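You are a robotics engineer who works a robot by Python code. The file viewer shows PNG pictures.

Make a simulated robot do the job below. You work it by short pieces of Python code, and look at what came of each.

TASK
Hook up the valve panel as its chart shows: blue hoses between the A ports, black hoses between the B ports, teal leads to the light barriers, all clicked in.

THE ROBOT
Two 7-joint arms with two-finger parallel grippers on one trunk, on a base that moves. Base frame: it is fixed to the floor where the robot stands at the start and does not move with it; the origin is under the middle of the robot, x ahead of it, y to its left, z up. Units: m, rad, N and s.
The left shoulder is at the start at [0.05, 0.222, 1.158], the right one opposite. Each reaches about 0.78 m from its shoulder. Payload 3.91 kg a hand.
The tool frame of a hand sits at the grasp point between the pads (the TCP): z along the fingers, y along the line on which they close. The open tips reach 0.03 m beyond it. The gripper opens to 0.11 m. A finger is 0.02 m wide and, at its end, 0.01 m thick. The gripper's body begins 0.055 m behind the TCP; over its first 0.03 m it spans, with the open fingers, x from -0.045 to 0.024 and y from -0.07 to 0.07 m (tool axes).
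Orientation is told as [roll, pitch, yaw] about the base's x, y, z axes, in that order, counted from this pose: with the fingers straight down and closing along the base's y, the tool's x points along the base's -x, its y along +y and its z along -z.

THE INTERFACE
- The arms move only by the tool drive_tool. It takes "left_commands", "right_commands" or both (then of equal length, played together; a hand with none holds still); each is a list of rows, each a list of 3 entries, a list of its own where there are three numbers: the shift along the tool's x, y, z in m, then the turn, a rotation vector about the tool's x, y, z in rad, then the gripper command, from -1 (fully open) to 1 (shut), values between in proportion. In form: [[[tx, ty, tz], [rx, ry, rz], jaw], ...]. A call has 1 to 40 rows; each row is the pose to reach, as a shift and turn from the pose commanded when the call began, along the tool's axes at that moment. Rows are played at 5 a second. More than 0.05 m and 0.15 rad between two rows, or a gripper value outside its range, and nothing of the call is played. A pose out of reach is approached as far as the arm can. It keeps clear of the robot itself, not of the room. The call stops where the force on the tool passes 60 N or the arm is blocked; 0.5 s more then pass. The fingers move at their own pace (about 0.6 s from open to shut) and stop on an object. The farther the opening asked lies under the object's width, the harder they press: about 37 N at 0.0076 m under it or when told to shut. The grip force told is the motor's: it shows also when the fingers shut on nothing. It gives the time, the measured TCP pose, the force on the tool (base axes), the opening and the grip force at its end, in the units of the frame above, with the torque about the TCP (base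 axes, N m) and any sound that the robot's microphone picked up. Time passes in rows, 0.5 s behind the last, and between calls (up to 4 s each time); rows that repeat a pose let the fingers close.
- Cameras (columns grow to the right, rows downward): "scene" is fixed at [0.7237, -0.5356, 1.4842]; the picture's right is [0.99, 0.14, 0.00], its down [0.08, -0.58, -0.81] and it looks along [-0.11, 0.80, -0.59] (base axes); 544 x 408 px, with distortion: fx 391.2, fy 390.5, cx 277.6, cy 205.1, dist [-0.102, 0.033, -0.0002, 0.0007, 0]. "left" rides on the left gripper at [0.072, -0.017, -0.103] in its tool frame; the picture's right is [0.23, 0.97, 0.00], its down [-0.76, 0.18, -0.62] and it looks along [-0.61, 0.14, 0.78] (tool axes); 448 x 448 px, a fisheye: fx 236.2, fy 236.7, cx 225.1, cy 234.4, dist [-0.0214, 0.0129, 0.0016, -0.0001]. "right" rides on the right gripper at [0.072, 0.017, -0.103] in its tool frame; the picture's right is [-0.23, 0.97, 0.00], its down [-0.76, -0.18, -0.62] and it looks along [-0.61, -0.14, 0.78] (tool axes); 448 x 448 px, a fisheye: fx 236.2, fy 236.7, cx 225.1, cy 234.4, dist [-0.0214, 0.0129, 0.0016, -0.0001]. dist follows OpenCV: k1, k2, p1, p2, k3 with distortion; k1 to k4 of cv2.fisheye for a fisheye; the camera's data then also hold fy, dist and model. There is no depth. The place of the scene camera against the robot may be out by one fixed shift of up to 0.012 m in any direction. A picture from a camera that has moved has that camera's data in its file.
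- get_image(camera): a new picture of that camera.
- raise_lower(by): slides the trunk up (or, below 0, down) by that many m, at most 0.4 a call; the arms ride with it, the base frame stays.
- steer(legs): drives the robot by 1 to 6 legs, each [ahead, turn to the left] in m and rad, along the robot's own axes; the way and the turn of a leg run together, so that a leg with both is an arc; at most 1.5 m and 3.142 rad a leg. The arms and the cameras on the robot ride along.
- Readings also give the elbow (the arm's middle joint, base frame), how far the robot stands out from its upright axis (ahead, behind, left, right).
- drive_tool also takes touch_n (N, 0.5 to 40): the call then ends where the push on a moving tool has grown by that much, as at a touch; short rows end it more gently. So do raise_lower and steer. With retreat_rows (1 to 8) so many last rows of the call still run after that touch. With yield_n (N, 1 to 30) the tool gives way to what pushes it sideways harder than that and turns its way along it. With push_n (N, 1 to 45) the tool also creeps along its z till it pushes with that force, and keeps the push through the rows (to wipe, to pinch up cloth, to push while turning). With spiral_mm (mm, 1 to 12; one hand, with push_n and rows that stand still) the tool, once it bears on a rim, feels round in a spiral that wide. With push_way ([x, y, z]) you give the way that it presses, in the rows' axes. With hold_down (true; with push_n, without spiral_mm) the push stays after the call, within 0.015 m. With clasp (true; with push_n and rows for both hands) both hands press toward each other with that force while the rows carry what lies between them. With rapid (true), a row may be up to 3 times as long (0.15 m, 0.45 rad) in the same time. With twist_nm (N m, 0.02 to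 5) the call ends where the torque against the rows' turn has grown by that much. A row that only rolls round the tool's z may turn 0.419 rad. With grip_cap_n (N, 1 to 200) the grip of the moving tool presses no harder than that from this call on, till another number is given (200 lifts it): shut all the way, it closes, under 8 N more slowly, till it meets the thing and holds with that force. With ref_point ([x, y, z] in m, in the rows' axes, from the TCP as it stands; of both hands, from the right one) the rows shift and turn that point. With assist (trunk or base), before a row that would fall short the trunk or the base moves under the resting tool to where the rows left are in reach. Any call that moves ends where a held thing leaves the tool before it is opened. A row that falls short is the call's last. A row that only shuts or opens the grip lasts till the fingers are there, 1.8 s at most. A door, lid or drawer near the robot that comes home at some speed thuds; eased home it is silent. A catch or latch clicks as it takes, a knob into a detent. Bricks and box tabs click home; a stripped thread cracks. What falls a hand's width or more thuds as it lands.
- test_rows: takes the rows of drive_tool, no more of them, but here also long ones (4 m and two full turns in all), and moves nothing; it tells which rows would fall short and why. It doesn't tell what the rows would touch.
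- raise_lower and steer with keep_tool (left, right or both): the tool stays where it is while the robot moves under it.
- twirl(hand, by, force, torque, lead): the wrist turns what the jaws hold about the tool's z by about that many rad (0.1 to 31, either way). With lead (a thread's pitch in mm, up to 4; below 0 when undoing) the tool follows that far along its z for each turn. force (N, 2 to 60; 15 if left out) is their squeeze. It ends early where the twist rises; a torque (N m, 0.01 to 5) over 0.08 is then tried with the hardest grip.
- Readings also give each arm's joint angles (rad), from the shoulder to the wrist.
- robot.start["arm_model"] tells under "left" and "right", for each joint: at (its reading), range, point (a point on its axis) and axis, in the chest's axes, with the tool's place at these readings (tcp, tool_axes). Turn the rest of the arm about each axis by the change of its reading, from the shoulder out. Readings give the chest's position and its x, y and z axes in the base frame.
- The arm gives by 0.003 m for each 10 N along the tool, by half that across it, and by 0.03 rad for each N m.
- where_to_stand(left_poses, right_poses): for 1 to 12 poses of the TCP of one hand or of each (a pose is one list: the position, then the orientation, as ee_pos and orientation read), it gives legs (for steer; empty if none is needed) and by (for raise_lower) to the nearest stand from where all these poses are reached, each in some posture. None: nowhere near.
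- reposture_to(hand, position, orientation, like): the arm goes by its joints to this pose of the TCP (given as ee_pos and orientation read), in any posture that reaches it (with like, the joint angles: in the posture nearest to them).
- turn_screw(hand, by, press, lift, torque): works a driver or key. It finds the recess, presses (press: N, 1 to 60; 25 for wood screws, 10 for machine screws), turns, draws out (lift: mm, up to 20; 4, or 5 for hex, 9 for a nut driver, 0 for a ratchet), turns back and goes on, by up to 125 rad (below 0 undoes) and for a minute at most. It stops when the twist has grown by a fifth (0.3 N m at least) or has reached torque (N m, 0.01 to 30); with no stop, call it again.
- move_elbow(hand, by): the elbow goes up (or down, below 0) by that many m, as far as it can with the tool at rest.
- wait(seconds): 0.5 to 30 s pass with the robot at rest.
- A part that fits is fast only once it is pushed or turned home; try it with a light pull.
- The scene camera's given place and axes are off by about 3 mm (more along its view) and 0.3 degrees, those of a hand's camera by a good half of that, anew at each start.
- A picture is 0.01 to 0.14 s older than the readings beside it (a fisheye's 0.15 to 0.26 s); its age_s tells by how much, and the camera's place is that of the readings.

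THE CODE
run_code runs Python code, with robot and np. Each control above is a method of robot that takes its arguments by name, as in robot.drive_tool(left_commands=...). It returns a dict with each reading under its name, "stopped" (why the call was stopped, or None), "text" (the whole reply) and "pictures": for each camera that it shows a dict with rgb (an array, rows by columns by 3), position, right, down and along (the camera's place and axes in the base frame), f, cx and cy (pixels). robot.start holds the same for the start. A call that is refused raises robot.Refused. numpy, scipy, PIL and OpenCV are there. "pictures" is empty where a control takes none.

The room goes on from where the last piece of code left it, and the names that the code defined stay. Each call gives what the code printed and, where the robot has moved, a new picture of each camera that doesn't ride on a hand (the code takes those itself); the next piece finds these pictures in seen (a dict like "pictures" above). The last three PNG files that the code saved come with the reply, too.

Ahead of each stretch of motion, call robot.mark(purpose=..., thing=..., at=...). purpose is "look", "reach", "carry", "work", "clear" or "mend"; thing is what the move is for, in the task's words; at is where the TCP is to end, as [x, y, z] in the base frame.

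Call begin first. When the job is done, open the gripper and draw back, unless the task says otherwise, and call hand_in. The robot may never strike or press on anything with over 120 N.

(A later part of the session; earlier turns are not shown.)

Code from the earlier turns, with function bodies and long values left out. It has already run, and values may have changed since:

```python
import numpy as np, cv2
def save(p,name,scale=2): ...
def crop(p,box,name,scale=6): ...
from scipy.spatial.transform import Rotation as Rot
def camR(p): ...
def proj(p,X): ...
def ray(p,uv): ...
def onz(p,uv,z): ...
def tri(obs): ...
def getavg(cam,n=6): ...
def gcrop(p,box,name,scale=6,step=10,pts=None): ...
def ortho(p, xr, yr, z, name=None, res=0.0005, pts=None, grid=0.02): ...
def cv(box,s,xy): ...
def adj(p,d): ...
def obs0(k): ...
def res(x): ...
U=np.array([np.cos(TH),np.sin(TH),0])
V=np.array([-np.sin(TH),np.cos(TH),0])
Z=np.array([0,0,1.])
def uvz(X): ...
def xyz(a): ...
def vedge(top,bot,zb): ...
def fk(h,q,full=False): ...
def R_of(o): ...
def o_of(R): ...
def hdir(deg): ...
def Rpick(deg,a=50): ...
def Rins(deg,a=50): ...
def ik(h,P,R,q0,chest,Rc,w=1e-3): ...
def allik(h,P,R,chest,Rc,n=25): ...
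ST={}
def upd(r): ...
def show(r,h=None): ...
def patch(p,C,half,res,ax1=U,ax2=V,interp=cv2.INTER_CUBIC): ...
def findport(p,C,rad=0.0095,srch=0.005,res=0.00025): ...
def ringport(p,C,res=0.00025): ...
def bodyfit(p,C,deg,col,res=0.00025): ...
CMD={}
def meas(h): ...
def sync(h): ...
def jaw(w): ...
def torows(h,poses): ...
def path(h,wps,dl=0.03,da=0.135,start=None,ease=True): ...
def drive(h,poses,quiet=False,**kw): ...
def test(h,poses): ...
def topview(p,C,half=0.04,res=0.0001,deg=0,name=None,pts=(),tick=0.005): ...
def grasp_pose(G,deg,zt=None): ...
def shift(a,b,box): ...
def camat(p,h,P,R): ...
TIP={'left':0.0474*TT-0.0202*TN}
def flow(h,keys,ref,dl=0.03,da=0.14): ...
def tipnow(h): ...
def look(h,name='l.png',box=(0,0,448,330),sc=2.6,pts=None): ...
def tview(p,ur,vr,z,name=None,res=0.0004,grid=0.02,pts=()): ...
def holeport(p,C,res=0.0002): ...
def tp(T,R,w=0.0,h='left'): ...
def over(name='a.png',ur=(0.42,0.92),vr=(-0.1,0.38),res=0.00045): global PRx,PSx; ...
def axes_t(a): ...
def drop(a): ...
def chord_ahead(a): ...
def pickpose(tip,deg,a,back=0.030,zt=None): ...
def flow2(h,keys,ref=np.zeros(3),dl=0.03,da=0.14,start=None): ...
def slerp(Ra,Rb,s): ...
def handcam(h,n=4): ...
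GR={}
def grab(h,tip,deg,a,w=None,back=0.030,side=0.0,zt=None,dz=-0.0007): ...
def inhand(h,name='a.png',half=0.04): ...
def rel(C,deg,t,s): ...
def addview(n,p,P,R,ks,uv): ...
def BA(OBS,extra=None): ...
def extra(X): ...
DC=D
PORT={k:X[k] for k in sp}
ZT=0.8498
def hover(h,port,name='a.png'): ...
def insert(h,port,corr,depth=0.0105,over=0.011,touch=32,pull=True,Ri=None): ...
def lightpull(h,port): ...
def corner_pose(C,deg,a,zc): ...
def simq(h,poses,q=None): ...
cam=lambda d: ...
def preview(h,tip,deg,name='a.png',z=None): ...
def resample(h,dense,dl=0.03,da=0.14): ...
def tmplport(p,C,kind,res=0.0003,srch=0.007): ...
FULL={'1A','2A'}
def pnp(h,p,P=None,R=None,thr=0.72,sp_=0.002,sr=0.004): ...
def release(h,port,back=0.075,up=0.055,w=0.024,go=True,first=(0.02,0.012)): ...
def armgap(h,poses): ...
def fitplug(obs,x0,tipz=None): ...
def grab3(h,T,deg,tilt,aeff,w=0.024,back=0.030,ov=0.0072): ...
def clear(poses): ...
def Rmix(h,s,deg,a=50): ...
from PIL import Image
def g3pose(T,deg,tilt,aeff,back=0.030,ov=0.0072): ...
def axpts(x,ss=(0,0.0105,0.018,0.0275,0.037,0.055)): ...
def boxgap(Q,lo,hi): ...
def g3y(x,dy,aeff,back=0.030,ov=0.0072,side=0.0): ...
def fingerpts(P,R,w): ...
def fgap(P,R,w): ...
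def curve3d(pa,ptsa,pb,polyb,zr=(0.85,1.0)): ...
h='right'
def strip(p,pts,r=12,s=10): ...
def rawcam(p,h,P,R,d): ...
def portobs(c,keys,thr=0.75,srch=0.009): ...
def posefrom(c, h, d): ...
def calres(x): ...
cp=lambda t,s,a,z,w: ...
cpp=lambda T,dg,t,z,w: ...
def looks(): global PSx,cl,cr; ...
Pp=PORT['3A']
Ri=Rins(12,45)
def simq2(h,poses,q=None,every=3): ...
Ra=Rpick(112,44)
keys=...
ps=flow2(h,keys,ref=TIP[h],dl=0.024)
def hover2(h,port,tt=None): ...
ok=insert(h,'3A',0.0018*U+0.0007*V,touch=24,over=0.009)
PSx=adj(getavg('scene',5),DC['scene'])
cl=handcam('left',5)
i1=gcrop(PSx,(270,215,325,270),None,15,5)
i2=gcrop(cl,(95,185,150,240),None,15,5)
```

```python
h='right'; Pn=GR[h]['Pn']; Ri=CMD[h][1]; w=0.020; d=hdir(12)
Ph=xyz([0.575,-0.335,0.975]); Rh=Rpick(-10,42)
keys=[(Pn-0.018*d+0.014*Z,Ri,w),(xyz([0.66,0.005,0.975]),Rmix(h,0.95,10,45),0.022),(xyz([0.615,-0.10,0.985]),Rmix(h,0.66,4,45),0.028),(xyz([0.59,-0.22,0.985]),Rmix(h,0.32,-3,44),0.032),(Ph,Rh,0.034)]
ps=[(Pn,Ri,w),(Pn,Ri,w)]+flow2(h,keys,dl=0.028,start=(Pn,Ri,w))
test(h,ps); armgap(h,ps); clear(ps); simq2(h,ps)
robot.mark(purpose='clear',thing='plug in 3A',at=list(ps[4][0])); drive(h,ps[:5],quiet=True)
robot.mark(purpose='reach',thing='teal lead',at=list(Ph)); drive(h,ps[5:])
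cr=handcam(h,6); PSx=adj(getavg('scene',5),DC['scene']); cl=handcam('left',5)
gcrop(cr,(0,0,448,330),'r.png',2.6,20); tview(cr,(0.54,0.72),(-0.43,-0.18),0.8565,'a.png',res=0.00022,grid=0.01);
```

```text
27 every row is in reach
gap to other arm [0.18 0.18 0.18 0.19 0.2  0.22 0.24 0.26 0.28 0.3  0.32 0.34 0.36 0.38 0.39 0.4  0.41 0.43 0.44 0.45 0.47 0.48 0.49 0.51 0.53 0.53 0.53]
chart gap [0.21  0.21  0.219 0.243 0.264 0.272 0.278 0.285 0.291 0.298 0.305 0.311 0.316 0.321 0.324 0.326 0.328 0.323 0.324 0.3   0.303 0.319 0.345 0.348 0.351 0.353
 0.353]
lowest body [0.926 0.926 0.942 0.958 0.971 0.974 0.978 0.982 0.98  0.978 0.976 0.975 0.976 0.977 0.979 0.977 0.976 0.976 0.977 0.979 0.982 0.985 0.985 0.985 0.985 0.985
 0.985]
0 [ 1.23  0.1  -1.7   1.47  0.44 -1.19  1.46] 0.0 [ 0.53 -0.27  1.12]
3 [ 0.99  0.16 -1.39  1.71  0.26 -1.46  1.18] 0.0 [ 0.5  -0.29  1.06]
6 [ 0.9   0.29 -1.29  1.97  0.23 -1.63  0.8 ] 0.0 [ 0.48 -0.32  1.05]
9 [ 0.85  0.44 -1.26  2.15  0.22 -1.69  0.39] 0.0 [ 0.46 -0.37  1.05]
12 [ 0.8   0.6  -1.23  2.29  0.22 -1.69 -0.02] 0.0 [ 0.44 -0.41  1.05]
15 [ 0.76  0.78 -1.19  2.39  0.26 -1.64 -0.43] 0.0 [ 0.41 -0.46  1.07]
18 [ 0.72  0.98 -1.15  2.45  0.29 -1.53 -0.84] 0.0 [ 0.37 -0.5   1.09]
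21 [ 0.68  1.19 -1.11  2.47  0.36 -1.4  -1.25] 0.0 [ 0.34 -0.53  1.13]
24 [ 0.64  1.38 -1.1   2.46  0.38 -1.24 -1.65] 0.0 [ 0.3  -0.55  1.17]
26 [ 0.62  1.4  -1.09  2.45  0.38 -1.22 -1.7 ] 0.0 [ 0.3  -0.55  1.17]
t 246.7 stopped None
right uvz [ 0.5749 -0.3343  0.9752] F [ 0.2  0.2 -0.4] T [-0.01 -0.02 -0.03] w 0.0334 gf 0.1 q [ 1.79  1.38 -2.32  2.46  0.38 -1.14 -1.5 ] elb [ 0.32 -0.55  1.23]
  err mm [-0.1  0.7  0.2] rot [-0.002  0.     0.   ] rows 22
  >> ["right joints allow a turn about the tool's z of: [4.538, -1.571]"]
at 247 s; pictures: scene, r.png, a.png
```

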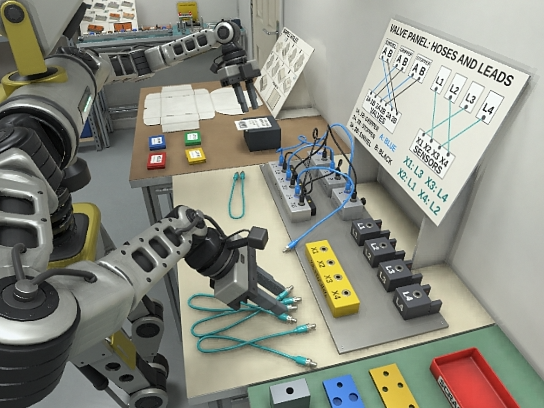

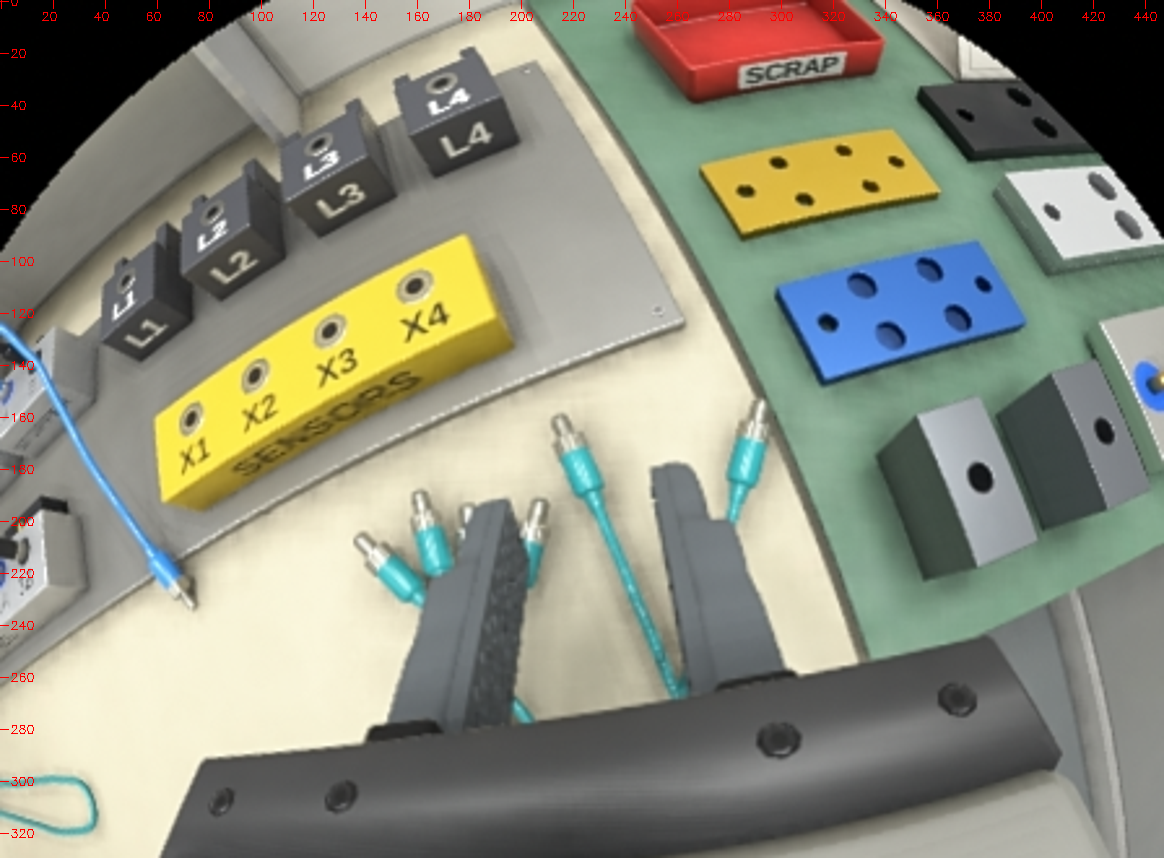

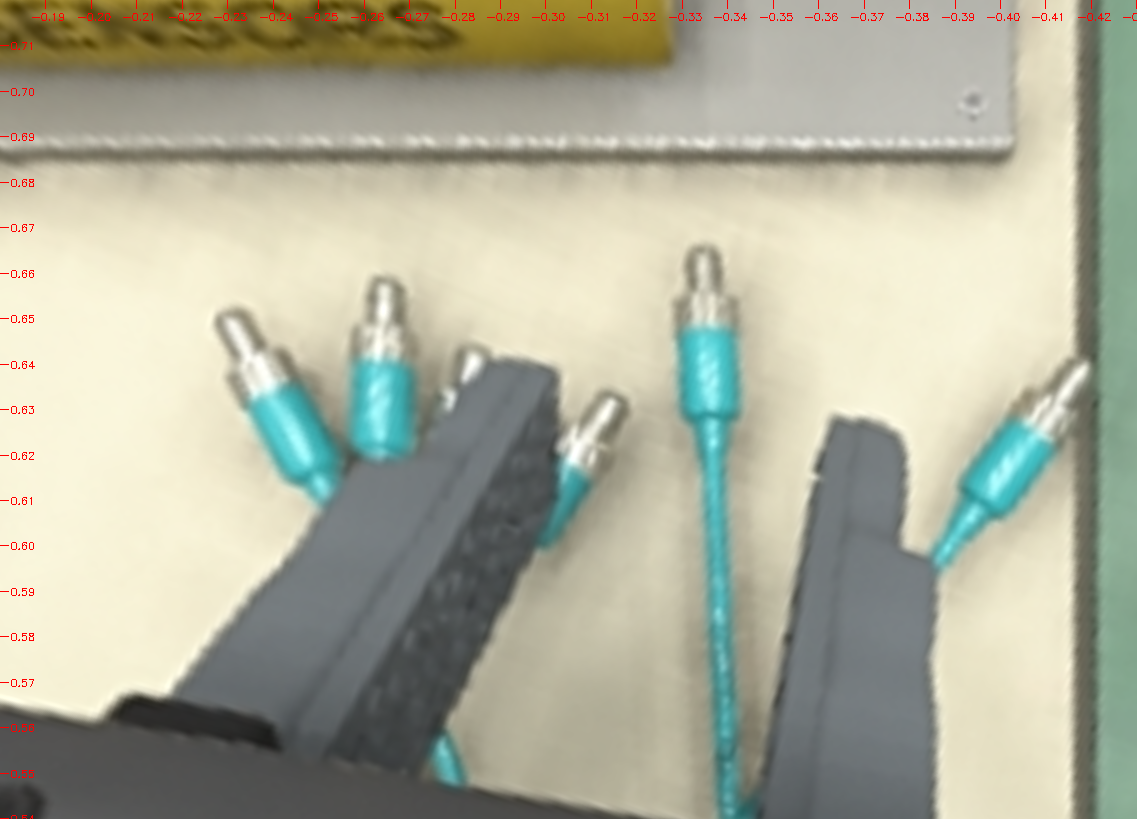

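```python
Pt,Rt,ccr=pnp('right',cr)
T0=onz(PSx,(282.6,251.2),ZT+0.002); print(uvz(T0))
xr,yr=proj(ccr,T0)[0].round().astype(int); xl,yl=proj(cl,T0)[0].round().astype(int); print(xr,yr,xl,yl)
i1=gcrop(PSx,(275,225,315,260),None,14,5); i2=gcrop(ccr,(xr-30,yr-30,xr+5,yr+5),None,14,5); i3=gcrop(cl,(xl-5,yl-10,xl+30,yl+25),None,14,5)
Image.fromarray(np.hstack([i1,i2,i3])).save('a.png')
```

```text
pnp [('X1', 0.92), ('X2', 0.93), ('X3', 0.94), ('X4', 0.94), ('L2', 0.74), ('L4', 0.81)] vs cmd mm [-1.6 -0.5 -0.2] mrad [ 2.4  0.4 -1.2] res [0.09 0.01 0.04 0.1  0.25 0.11] sd [0.6 0.7 1. ]
[ 0.6571 -0.1147  0.8518]
74 234 122 201
at 247 s; pictures: a.png
```

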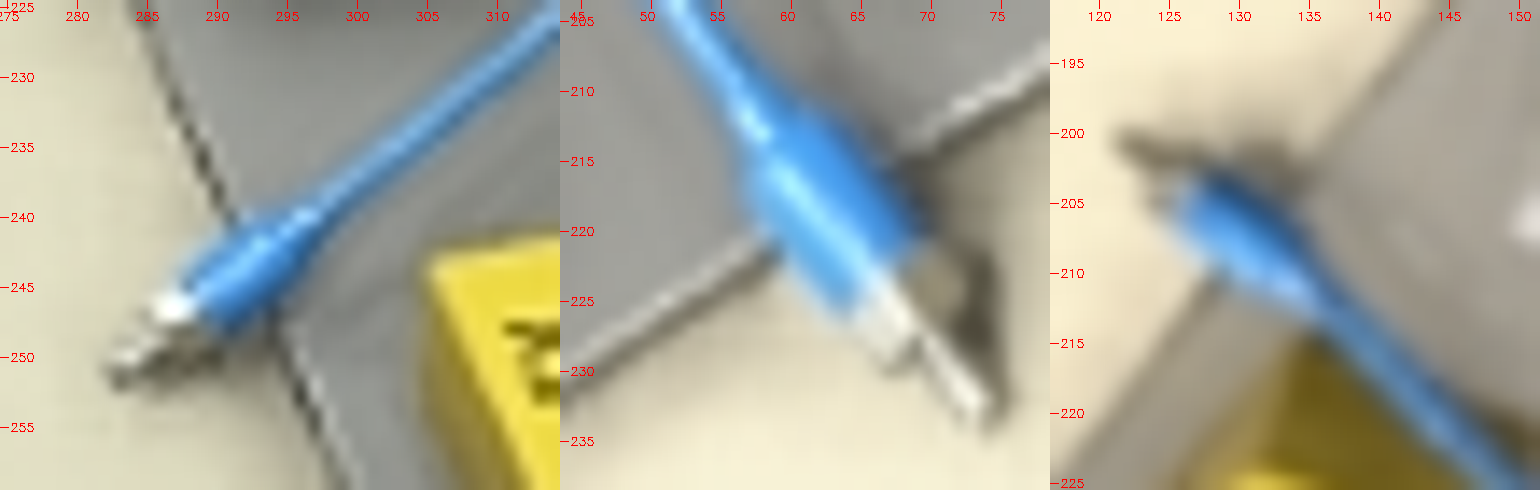

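```python
obs=[(PSx,0.0,(282.4,251.2),0.6),(PSx,0.0275,(291.8,244.0),0.3),(PSx,0.06,(302.3,235.4),1.5),
     (ccr,0.0,(73.8,233.8),0.5),(ccr,0.0275,(63.2,218.4),0.4),(ccr,0.055,(52.8,205),1.5),(cl,0.0275,(130.2,207.6),0.6),(cl,0,(121.3,200.5),0.8)]
xk=fitplug(obs,[0.657,-0.115,0.852,190,30],tipz=ZT+0.003)
h='left'
for ae in (42,45):
    Pg,Rg,tipv=g3y(xk,0,ae); print(ae,uvz(Pg),fgap(Pg,Rg,0.024))
Ph=Pg+0.034*Z
ps=flow2(h,[(xyz([0.635,0.13,1.02]),slerp(CMD[h][1],Rg,0.35),0.026),(xyz([0.645,-0.04,0.97]),slerp(CMD[h][1],Rg,0.8),0.026),(Ph,Rg,0.026)],dl=0.03)
test(h,ps+[(Pg,Rg,0.024)]); armgap(h,ps); simq2(h,ps+[(Pg,Rg,0.024)])
```

```text
[  0.6569  -0.1143   0.8518 193.9334  24.0866] [ 0.1 -0.1  0.3  0.4  0.4  0.3  0.3 -0.  -0.4  1.   0.  -0.7  0.3  0.4  0.7  0.4  0.2]
42 [ 0.6867 -0.1069  0.8894] {'valve': 49.3, 'plate': 1.9, 'table': 7.9, 'sens': 3.0}
45 [ 0.6877 -0.1067  0.889 ] {'valve': 48.2, 'plate': 1.6, 'table': 7.6, 'sens': 3.2}
18 left hand would fall short: row 18 (row 18: joint 2 at its end (1 is at the shoulder); short by 0.034 m and 0.0 rad; the last pose is in reach with the trunk moved by -0.05 m; with assist the robot looks for a place from which the rows are in reach)
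gap to other arm [0.5  0.47 0.44 0.41 0.38 0.35 0.32 0.29 0.26 0.24 0.21 0.2  0.19 0.17 0.15 0.15 0.15]
0 [ 0.92  1.08 -0.67  1.77  1.53 -1.6  -0.45] 0.0 [0.37 0.44 1.14]
3 [ 0.92  0.85 -0.72  1.88  1.34 -1.73  0.04] 0.0 [0.42 0.4  1.11]
6 [ 0.93  0.56 -0.8   1.82  1.19 -1.9   0.46] 0.0 [0.46 0.33 1.08]
9 [ 0.95  0.25 -0.86  1.59  1.07 -2.    0.79] 0.0 [0.49 0.24 1.06]
12 [ 1.02 -0.04 -0.9   1.12  1.01 -1.95  0.98] 0.0 [0.5  0.16 1.08]
15 [ 1.33 -0.4  -1.54  0.18  1.67 -1.62  0.81] 0.0097 [0.5  0.05 1.16]
17 [ 1.27 -0.4  -1.57  0.16  1.67 -1.54  0.79] 0.0431 [0.5  0.05 1.14]
at 247 s; pictures: scene
```

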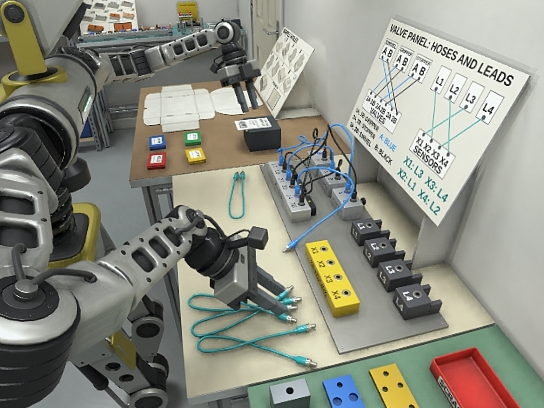

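```python
ch=np.array(ST['chest position']); Rc=np.array(ST['chest axes']).T
for ae in (42,45):
  Pg,Rg,tipv=g3y(xk,0,ae)
  for dz in (-0.05,-0.06,-0.07,-0.09):
    q,e=ik('left',Pg,Rg,np.array([1.2,-0.2,-1.0,0.7,1.1,-1.8,0.9]),ch+dz*Z,Rc); print(ae,dz,q.round(2),round(e,4))
Pg,Rg,tipv=g3y(xk,0,43)
print(robot.where_to_stand(left_poses=[list(Pg)+list(o_of(Rg))])['text'])
```

```text
42 -0.05 [ 1.23 -0.32 -1.01  0.45  1.08 -1.73  0.94] 0.0
42 -0.06 [ 1.24 -0.31 -1.    0.49  1.09 -1.76  0.96] 0.0
42 -0.07 [ 1.25 -0.3  -0.99  0.52  1.1  -1.78  0.98] 0.0
42 -0.09 [ 1.27 -0.29 -0.98  0.56  1.11 -1.82  1.01] 0.0
45 -0.05 [ 1.36 -0.4  -1.51  0.19  1.66 -1.65  0.82] 0.0034
45 -0.06 [ 1.3  -0.39 -0.98  0.25  1.12 -1.73  0.85] 0.0
45 -0.07 [ 1.3  -0.37 -0.98  0.32  1.12 -1.77  0.88] 0.0
45 -0.09 [ 1.31 -0.34 -0.96  0.4   1.13 -1.82  0.93] 0.0
legs: [[0.0, -0.524]]
by: -0.1
at 247 s; pictures: scene
```

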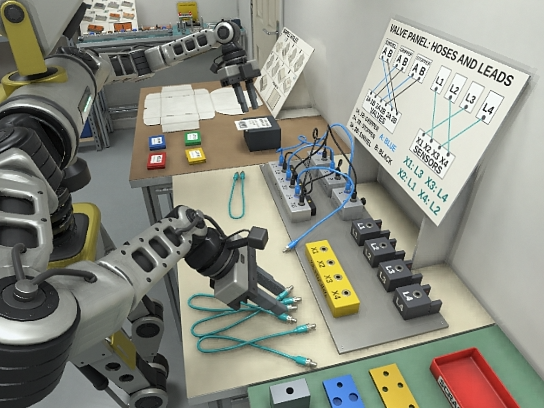

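```python
Pg,Rg,tipv=g3y(xk,0,42)
robot.mark(purpose='reach',thing='free plug of the last blue hose',at=list(Pg+0.034*Z))
z0=ST['chest position'][2]; PL0,PR0=meas('left')[0],meas('right')[0]
r=upd(robot.raise_lower(by=-0.06)); print(r['stopped'],ST['chest position'][2]-z0,uvz(meas('left')[0]-PL0),uvz(meas('right')[0]-PR0))
for hh in ('left','right'):
    CMD[hh]=(CMD[hh][0]-0.06*Z,CMD[hh][1]); print(hh,uvz(meas(hh)[0]-CMD[hh][0])*1000)
h='left'; Ph=Pg+0.034*Z
ps=flow2(h,[(xyz([0.625,0.14,0.995]),slerp(CMD[h][1],Rg,0.3),0.026),(xyz([0.64,-0.04,0.965]),slerp(CMD[h][1],Rg,0.78),0.026),(Ph,Rg,0.024)],dl=0.03)
test(h,ps+[(Pg,Rg,0.024)]); armgap(h,ps); clear(ps)
```

```text
None -0.05690000000000017 [-0.0001 -0.0021 -0.059 ] [-0.0001 -0.0013 -0.0593]
left [2.1242 0.734  1.2   ]
right [-0.1513 -0.5776  0.9   ]
18 every row is in reach
gap to other arm [0.5  0.47 0.44 0.41 0.38 0.35 0.32 0.29 0.27 0.24 0.22 0.2  0.19 0.18 0.16 0.16 0.16]
chart gap [0.291 0.298 0.297 0.296 0.256 0.246 0.249 0.249 0.245 0.239 0.23  0.221 0.209 0.184 0.158 0.149 0.148]
lowest body [1.048 1.046 1.044 1.041 1.038 1.035 1.033 1.031 1.029 1.024 1.018 1.01  0.999 0.984 0.968 0.962 0.962]
at 248 s; pictures: scene
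```

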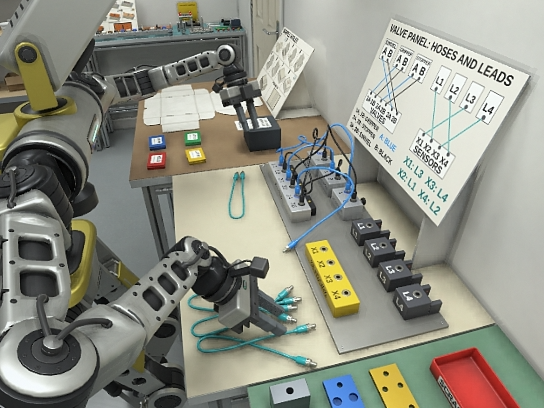

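```python
robot.mark(purpose='reach',thing='free plug of the last blue hose',at=list(Ph))
drive(h,ps)
cl=handcam(h,5); PSx=adj(getavg('scene',4),DC['scene']); cr=handcam('right',4)
P_=axpts(xk); xl,yl=proj(cl,P_[3])[0].round().astype(int)
gcrop(cl,(0,0,448,300),'l.png',2.4,20)
i1=gcrop(cl,(xl-40,yl-45,xl+40,yl+45),None,9,10,pts=P_)
i2=gcrop(PSx,(275,220,320,265),None,18,5,pts=P_)
Image.fromarray(np.hstack([i1,i2])).save('a.png')
```

```text
t 251.9 stopped None
left uvz [ 0.6879 -0.1057  0.9266] F [-0.5  0.1 -0.1] T [ 0.04  0.03 -0.02] w 0.0243 gf 0.0 q [ 1.35 -0.24 -1.25  0.59  1.42 -1.75  1.04] elb [0.52 0.1  1.11]
  err mm [1.2 1.3 3.2] rot [-0.005 -0.006 -0.008] rows 17
  >> ["left joints allow a turn about the tool's z of: [4.014, -1.92]"]
at 252 s; pictures: scene, l.png, a.png
```

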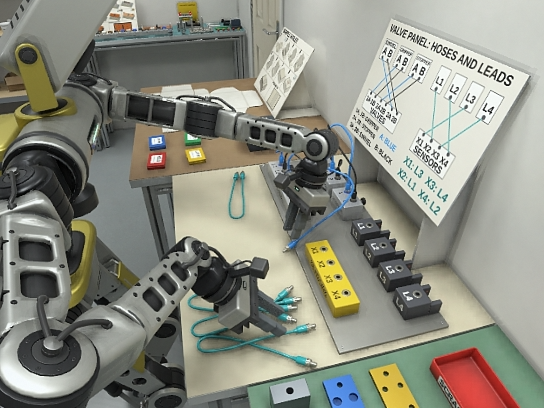

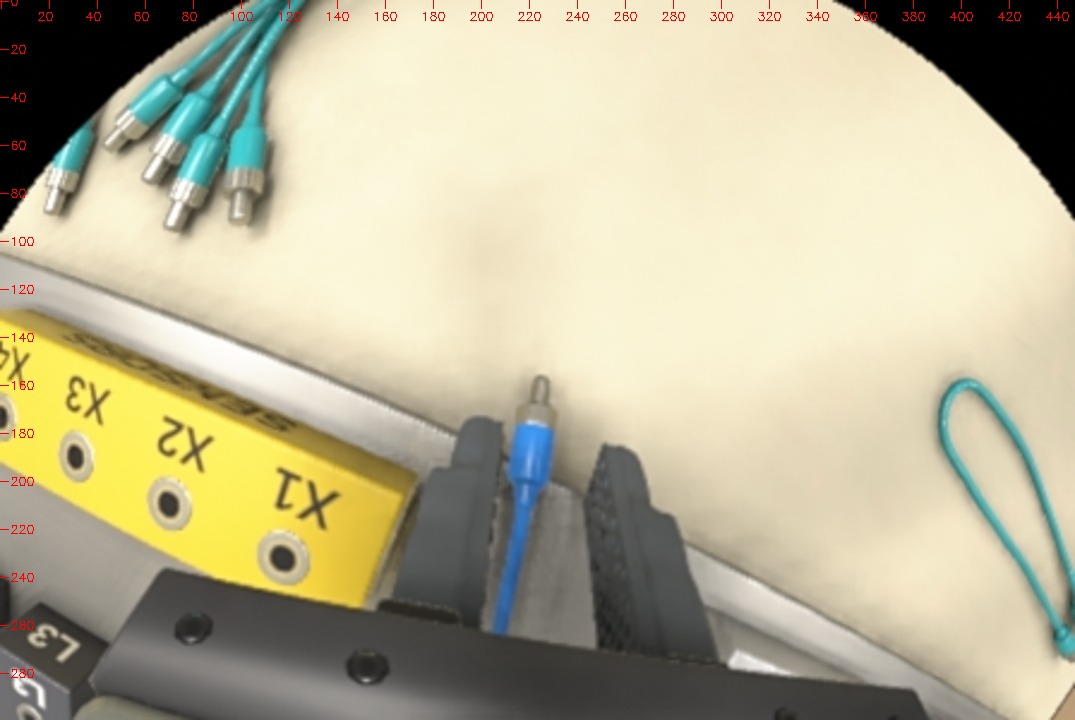

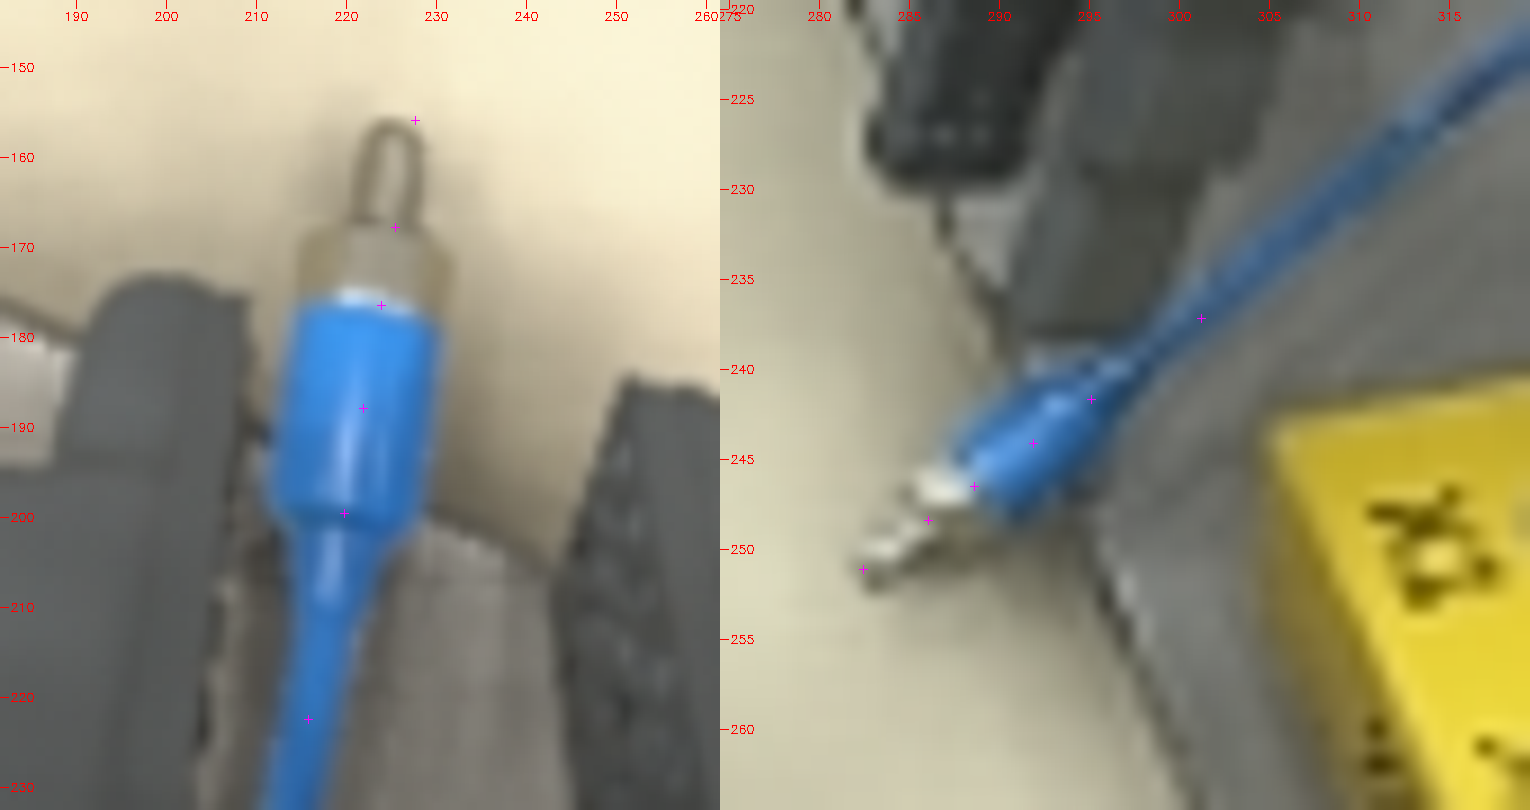

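```python
Pt,Rt,cc=pnp(h,cl); off=Pt-CMD[h][0]
print('corner',uvz(onz(cc,(173.5,197.3),0.8888)))
obs=[(cc,0.0,(225.4,155.6),0.6),(cc,0.018,(222.8,176.3),0.6),(cc,0.037,(219.6,200),0.8),(cc,0.055,(215.6,222),2.0),(PSx,0.0,(282.4,251.2),0.6),(PSx,0.0275,(291.8,244.0),0.3),(PSx,0.06,(302.3,235.4),1.5),(ccr,0.0,(73.8,233.8),0.5),(ccr,0.0275,(63.2,218.4),0.4)]
xk=fitplug(obs,xk,tipz=ZT+0.003)
ae=42; Pg,Rg,tipv=g3y(xk,0,ae,back=0.0305); print(fgap(Pg,Rg,0.021))
Pc=Pg-off
robot.mark(purpose='reach',thing='free plug of the last blue hose',at=list(Pg))
r=drive(h,flow2(h,[(Pc+0.018*Z,Rg,0.021),(Pc,Rg,0.021)],dl=0.012))
if not r['stopped'] and np.linalg.norm(r[h+'_contact_force'])<6:
    r=drive(h,[(Pc,Rg,0.0)]); tt,tn=axes_t(ae); TIP[h]=tipv.copy(); TIP[h][1]=0; GR[h]=dict(a=ae,deg=xk[3],tt=tt,tn=tn); inhand(h,'a.png')
else: print('NOT CLOSING')
```

```text
pnp [('X1', 0.94), ('X2', 0.94), ('X3', 0.94)] vs cmd mm [-1.4  1.7  2.3] mrad [ 0.1  0.1 -2.4] res [0.05 0.05 0.08] sd [0.5 0.3 0.8]
corner [ 0.6953 -0.1378  0.8888]
[  0.656   -0.1154   0.8526 196.037   22.6814] [-0.1  0.7 -1.   1.2 -1.   0.6 -0.   0.8 -0.3  0.  -0.9  0.5  0.1  0.3  0.8  0.6 -0.2  2.4  1. ]
{'valve': 50.1, 'plate': 2.2, 'table': 8.2, 'sens': 5.4}
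t 253.3 stopped None
left uvz [ 0.6882 -0.1058  0.8903] F [-0.3 -0.2 -0.8] T [-0.01 -0.03  0.02] w 0.0214 gf 0.0 q [ 1.31 -0.3  -1.25  0.43  1.39 -1.69  0.98] elb [0.51 0.08 1.1 ]
  err mm [-0.   2.5  2.9] rot [-0.003 -0.005 -0.009] rows 5
  >> ["left joints allow a turn about the tool's z of: [4.014, -1.92]"]
t 253.8 stopped None
left uvz [ 0.6882 -0.1059  0.8902] F [-0.2 -0.   0.3] T [-0.03  0.01 -0.03] w 0.0125 gf 37.3 q [ 1.31 -0.3  -1.25  0.43  1.39 -1.69  0.98] elb [0.51 0.08 1.1 ]
  err mm [0.  2.3 2.8] rot [-0.003 -0.005 -0.009] rows 1
  >> ["left joints allow a turn about the tool's z of: [4.014, -1.92]"]
at 254 s; pictures: scene, a.png
```

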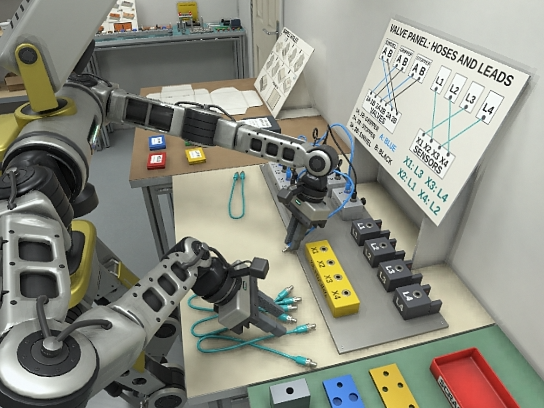

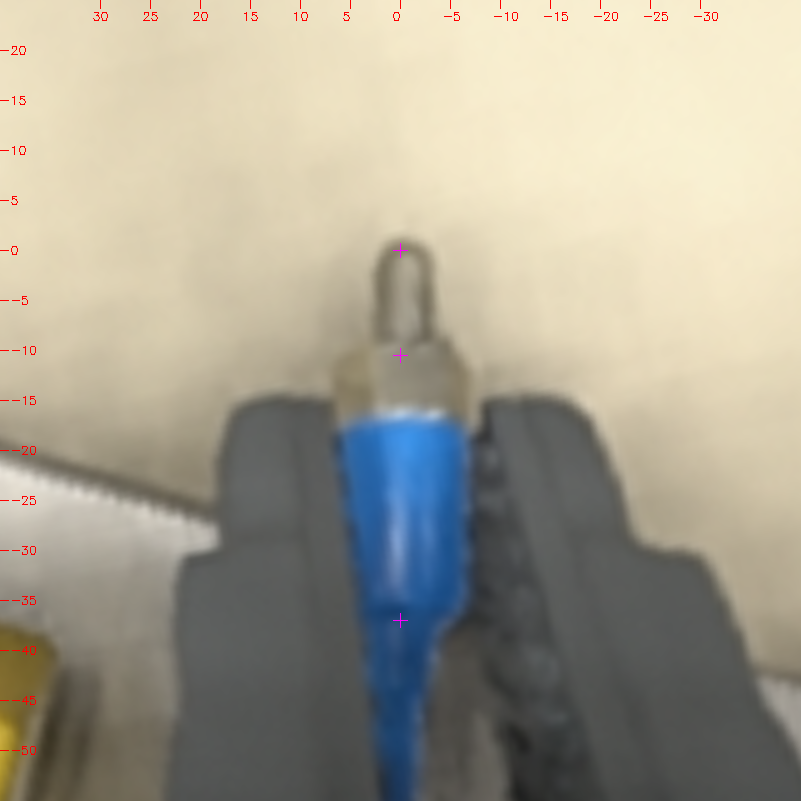

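```python
TIP[h]=TIP[h]+0.0011*GR[h]['tt']; TIP[h][1]=-0.0002
CMD[h]=(CMD[h][0]+xyz([0.0008,0.0014,0.0024]),Rot.from_rotvec(xyz([-0.004,-0.005,-0.009])).as_matrix()@CMD[h][1])
Pp=PORT['WA']; Ri=Rins(-30,42); Rg=CMD[h][1]
keys=[(xyz([0.65,-0.108,0.878]),slerp(Rg,Ri,0.08),0),(xyz([0.652,-0.055,0.925]),slerp(Rg,Ri,0.45),0),(xyz([0.675,0.035,0.99]),slerp(Rg,Ri,0.85),0),(xyz([0.72,0.14,1.04]),Ri,0),(xyz([0.80,0.228,1.035]),Ri,0),(Pp+0.09*Z-0.008*U+0.003*V,Ri,0),(Pp+0.045*Z,Ri,0),(Pp+0.016*Z,Ri,0)]
ps=flow2(h,keys,ref=TIP[h],dl=0.028)
test(h,ps); g=armgap(h,ps); clear(ps)
robot.mark(purpose='carry',thing='blue hose plug to SWIVEL A',at=list(ps[-1][0]))
r=drive(h,ps[:-7]); F=np.linalg.norm(r[h+'_contact_force'])
if F<3 and not r['stopped']:
    drive(h,ps[-7:]); e,cc=hover2(h,'WA')
```

```text
25 every row is in reach
gap to other arm [0.16 0.16 0.18 0.19 0.2  0.22 0.24 0.26 0.29 0.32 0.35 0.37 0.4  0.43 0.45 0.48 0.5  0.52 0.53 0.54 0.53 0.53 0.53 0.53 0.53]
chart gap [0.161 0.186 0.199 0.21  0.224 0.237 0.249 0.239 0.22  0.217 0.213 0.208 0.201 0.19  0.196 0.178 0.202 0.179 0.155 0.133 0.12  0.114 0.114 0.114 0.114]
lowest body [0.956 0.98  0.997 1.007 1.017 1.029 1.041 1.052 1.051 1.06  1.069 1.076 1.079 1.077 1.076 1.076 1.074 1.071 1.06  1.043 1.019 0.992 0.964 0.954 0.953]
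t 257.9 stopped None
left uvz [0.7845 0.2425 1.0818] F [-0.4 -1.5 -0.2] T [-0.02  0.01 -0.01] w 0.0124 gf 37.2 q [ 1.31  1.03 -1.07  1.6   1.44 -1.   -0.01] elb [0.41 0.43 1.13]
  err mm [-0.5  1.7  2.6] rot [-0.003 -0.003  0.008] rows 18
  >> ["left joints allow a turn about the tool's z of: [2.967, -2.967]"]
t 259.8 stopped None
left uvz [0.8487 0.2476 0.9601] F [-1.  -0.3  0.7] T [-0.04 -0.    0.  ] w 0.0124 gf 36.9 q [ 1.16  0.81 -1.12  1.2   1.48 -0.78 -0.3 ] elb [0.45 0.39 1.09]
  err mm [-1.2  1.2 -1.1] rot [-0.003 -0.002  0.001] rows 7
  >> ["left joints allow a turn about the tool's z of: [2.618, -3.316]"]
pnp [('WA', 0.9)] vs cmd mm [-1.5  0.4 -2.3] mrad [ 0.   0.3 -0.1] res [0.02] sd [1.9 0.9 1.1]
tip-port [-1.4  0.4 13.7]
at 260 s; pictures: scene, l.png, a.png
```

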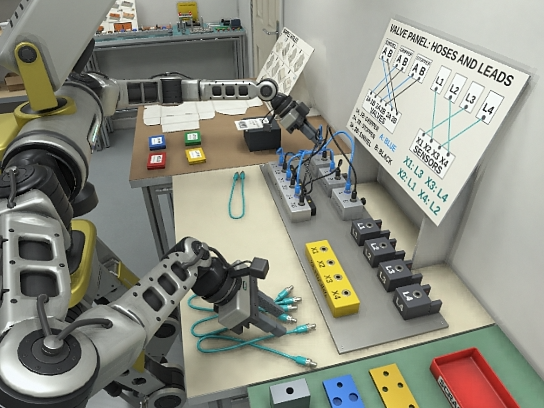

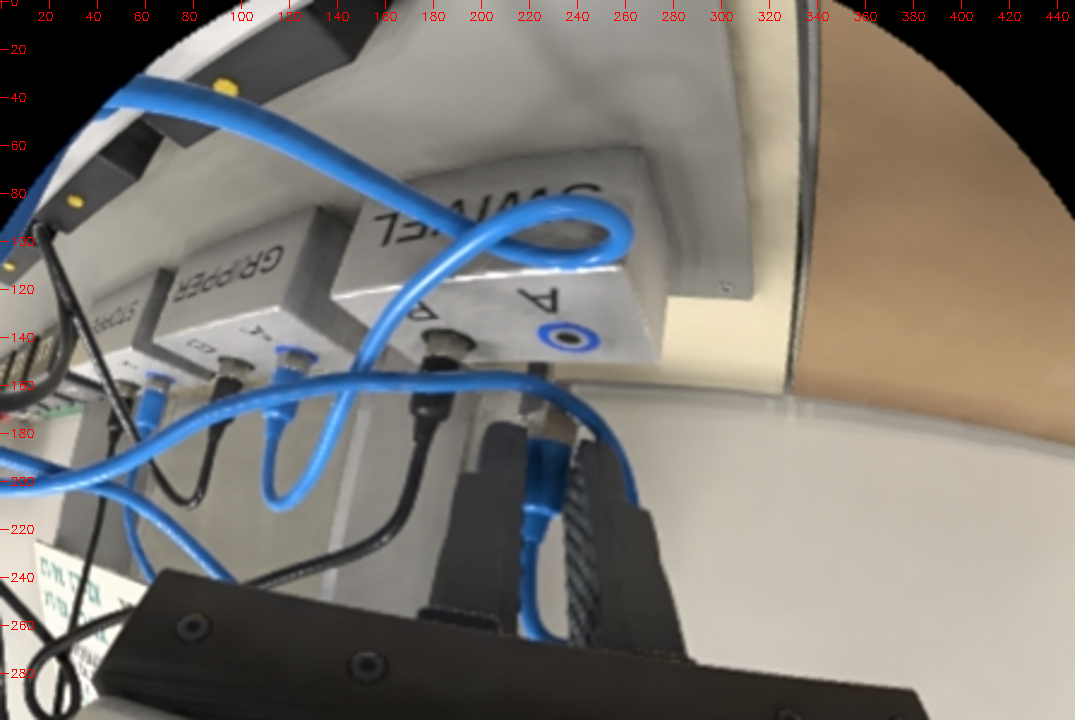

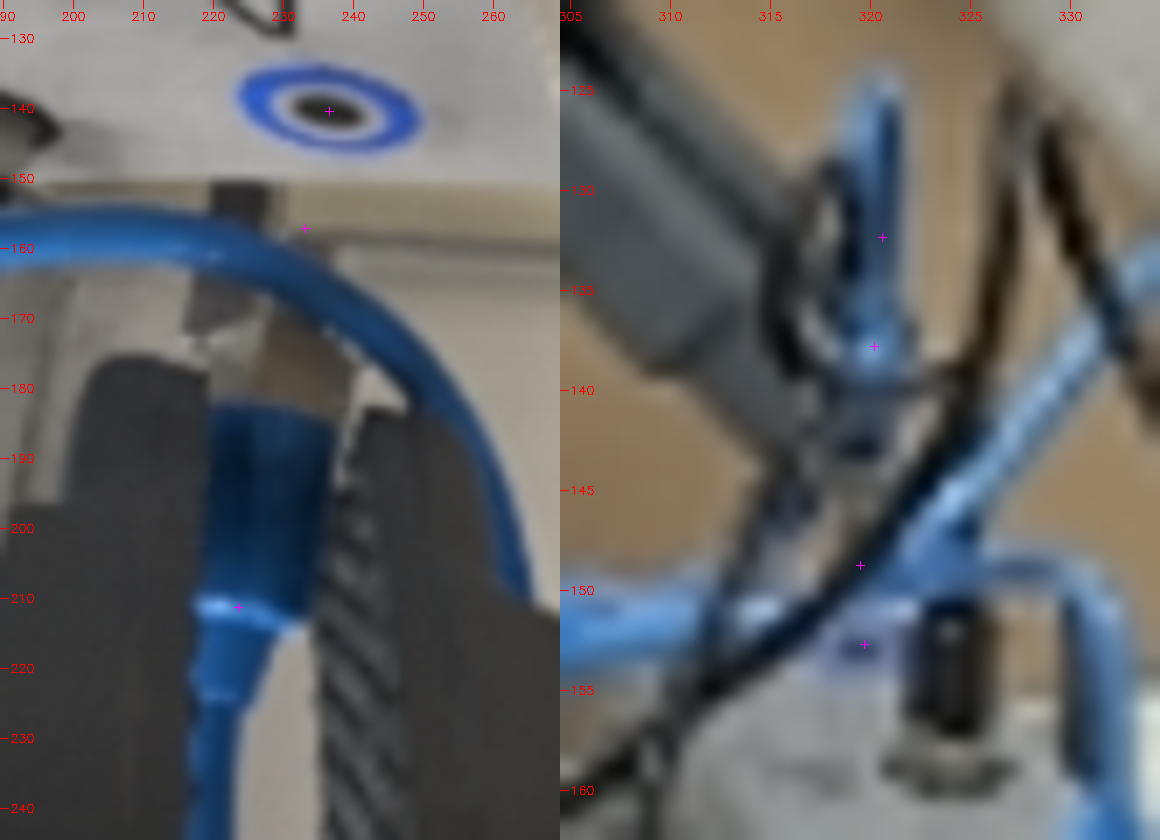

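```python
PSx=adj(getavg('scene',12),DC['scene']); Pt,Rt,cc=pnp(h,handcam(h,8)); T=Pt+Rt@TIP[h]
hp=[(170,158),(185,158),(200,158),(210,158),(220,160),(230,164.3),(240,170.5),(247,177),(255,189),(260,200)]
im=gcrop(PSx,(290,118,335,163),None,20,5)
for i,uv in enumerate(hp[2:8:1]):
    d_=ray(cc,uv); pts=[cc['position']+s*d_ for s in (0.11,0.12,0.13,0.14,0.15,0.16,0.17)]
    for j,q in enumerate(proj(PSx,pts)):
        if i in(0,3,5): cv2.circle(im,(int((q[0]-290+.5)*20),int((q[1]-118+.5)*20)),2,[(255,0,0),0,0,(0,255,0),0,(255,255,0)][i],-1)
i2=gcrop(cc,(170,130,270,230),None,9,10)
Image.fromarray(np.hstack([im,i2])).save('a.png'); print(np.linalg.norm(T-cc['position']))
```

```text
pnp [('WA', 0.9)] vs cmd mm [-1.5  0.4 -2.3] mrad [ 0.   0.3 -0.1] res [0.02] sd [1.9 0.9 1.1]
0.15817893526948307
at 260 s; pictures: a.png
```

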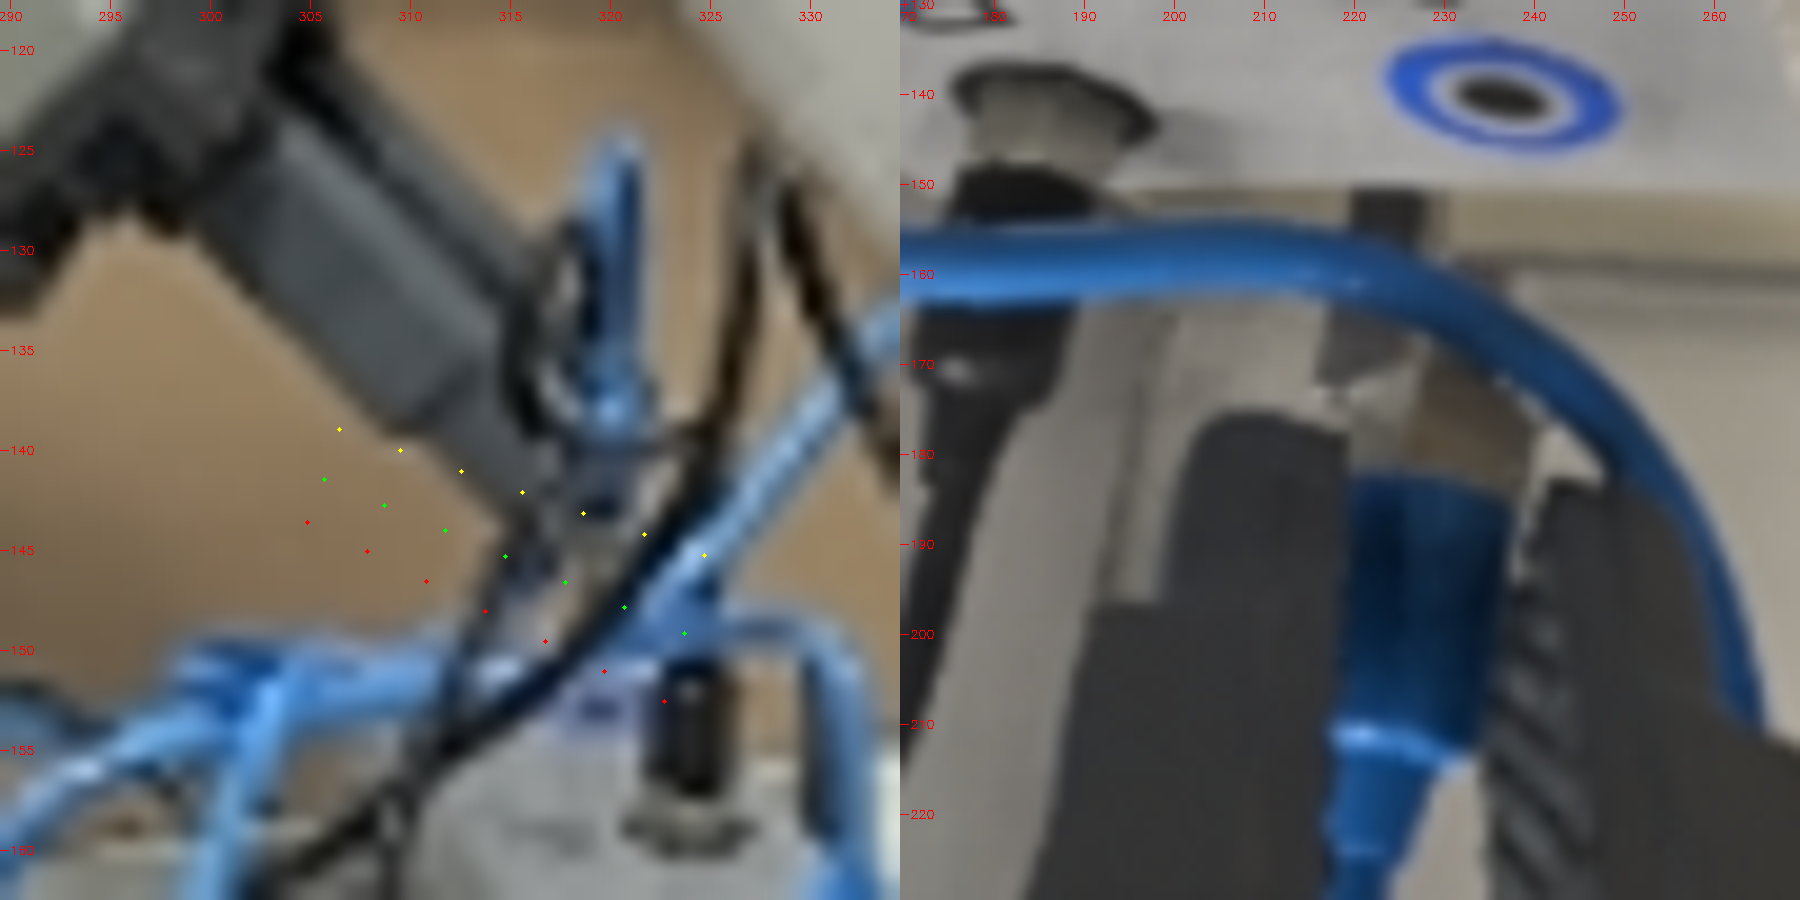

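```python
ok=insert(h,'WA',0.0014*U-0.0004*V,touch=22,over=0.009)
print(ok)
if ok: FULL.add('WA')
cl=handcam(h,4); gcrop(cl,(0,0,448,300),'l.png',2.4,20);
```

```text
t 262.4 stopped None
left uvz [0.8498 0.2462 0.9352] F [-3.3 -0.2 11.9] T [-0.12 -0.07 -0.05] w 0.0124 gf 36.7 q [ 1.1   0.79 -1.11  1.16  1.49 -0.72 -0.35] elb [0.45 0.38 1.07]
  err mm [-1.5  0.2  9.5] rot [-0.01  -0.015  0.003] rows 12
  >> ["left joints allow a turn about the tool's z of: [2.618, -3.316]", 'heard: snap']
PRESS tip-port [ 0.6 -0.6 -9.6] snap True
t 263.3 stopped None
left uvz [0.8495 0.246  0.9351] F [ 4.8 -1.1 -6. ] T [-0.   -0.09  0.04] w 0.0124 gf 36.7 q [ 1.11  0.79 -1.11  1.17  1.48 -0.74 -0.33] elb [0.45 0.39 1.07]
  err mm [-1.1 -0.1 -5.1] rot [-0.001  0.     0.001] rows 4
  >> ["left joints allow a turn about the tool's z of: [2.618, -3.316]"]
PULL F -6.0 rise mm -0.1 tip-port [ -0.4  -0.4 -10.1]
True
at 263 s; pictures: scene, l.png
```

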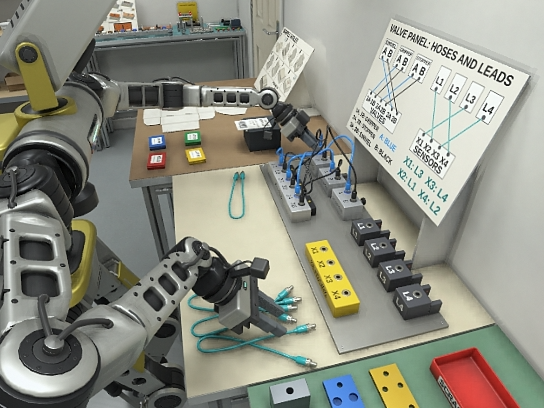

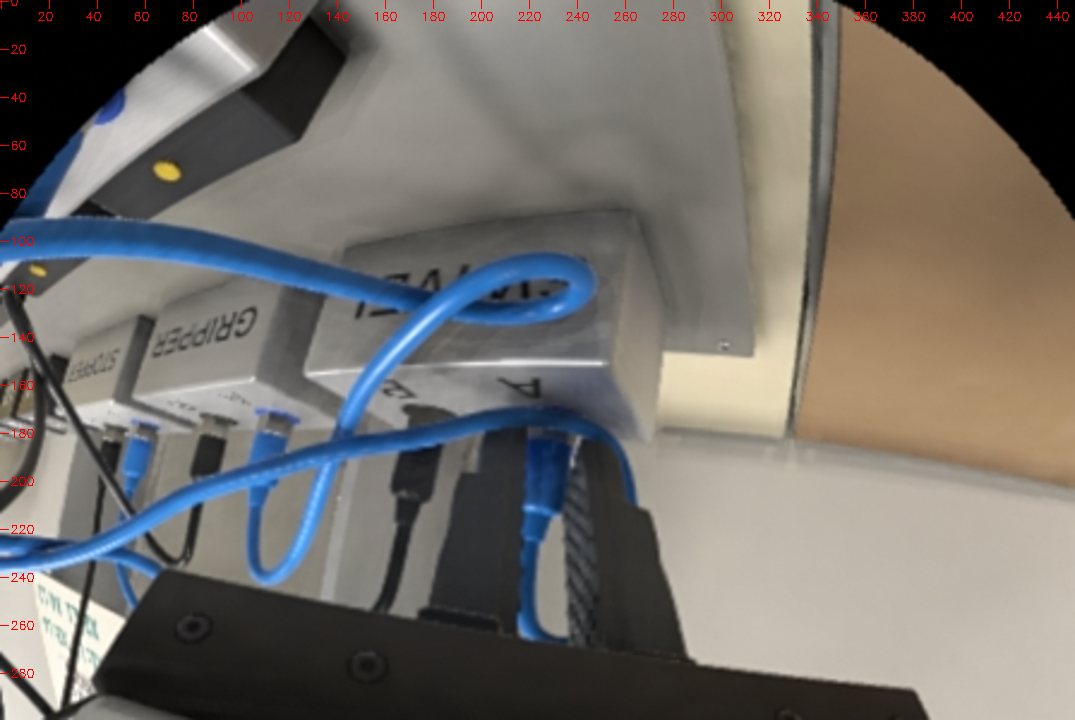

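```python
h='left'; Pn=GR[h]['Pn']; Ri=CMD[h][1]; w=0.0195; zt=Ri[:,2]
Rpk=Rins(-62,60); Ppk=xyz([0.64,0.33,1.075])
psL=[(Pn,Ri,w),(Pn,Ri,w)]+flow2(h,[(Pn-0.02*zt,Ri,w),(Pn-0.05*zt,Ri,w),(Pn-0.11*zt+0.01*Z,slerp(Ri,Rpk,0.3),0.024),(Ppk,Rpk,0.03)],dl=0.022,start=(Pn,Ri,w))
test(h,psL)
robot.mark(purpose='clear',thing='plug in SWIVEL A',at=list(Ppk))
drive(h,psL[:6]); 
if np.linalg.norm(ST['left_contact_force'])<2.5:
    drive(h,psL[6:])
cl=handcam('left',4); gcrop(cl,(0,60,448,300),'l.png',2.6,20)
h='right'; cr=handcam(h,6); Pt,Rt,ccr=pnp(h,cr); gcrop(cr,(0,0,448,330),'r.png',2.6,20)
PSx=adj(getavg('scene',5),DC['scene']); c=preview(h,xyz([0.666,-0.335,0]),3)
```

```text
17 every row is in reach
t 265.1 stopped None
left uvz [0.7989 0.2752 0.993 ] F [0.  0.5 0.1] T [ 0.01  0.02 -0.01] w 0.0212 gf 0.1 q [ 1.18  1.   -1.1   1.4   1.57 -0.9  -0.34] elb [0.41 0.43 1.11]
  err mm [-2.2 -0.4 -0.8] rot [ 0.002 -0.001  0.   ] rows 6
  >> ["left joints allow a turn about the tool's z of: [2.618, -3.316]"]
t 267.7 stopped None
left uvz [0.6374 0.3301 1.0751] F [ 0.4 -0.6  0.7] T [ 0.01  0.01 -0.01] w 0.0294 gf 0.0 q [ 1.27  1.35 -0.96  1.67  1.9  -1.5  -0.74] elb [0.32 0.48 1.15]
  err mm [-2.6  0.1  0.1] rot [ 0.001 -0.002  0.003] rows 11
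  >> ["left joints allow a turn about the tool's z of: [2.269, -3.665]"]
pnp [('X1', 0.91), ('X2', 0.9), ('X3', 0.91), ('X4', 0.91)] vs cmd mm [-0.8 -1.  -0.9] mrad [ 0.1  0.4 -0.3] res [0.04 0.06 0.02 0.05] sd [0.8 0.6 0.9]
hand-cmd [0.4 0.1 0.5]
at 268 s; pictures: scene, l.png, r.png, a.png
```

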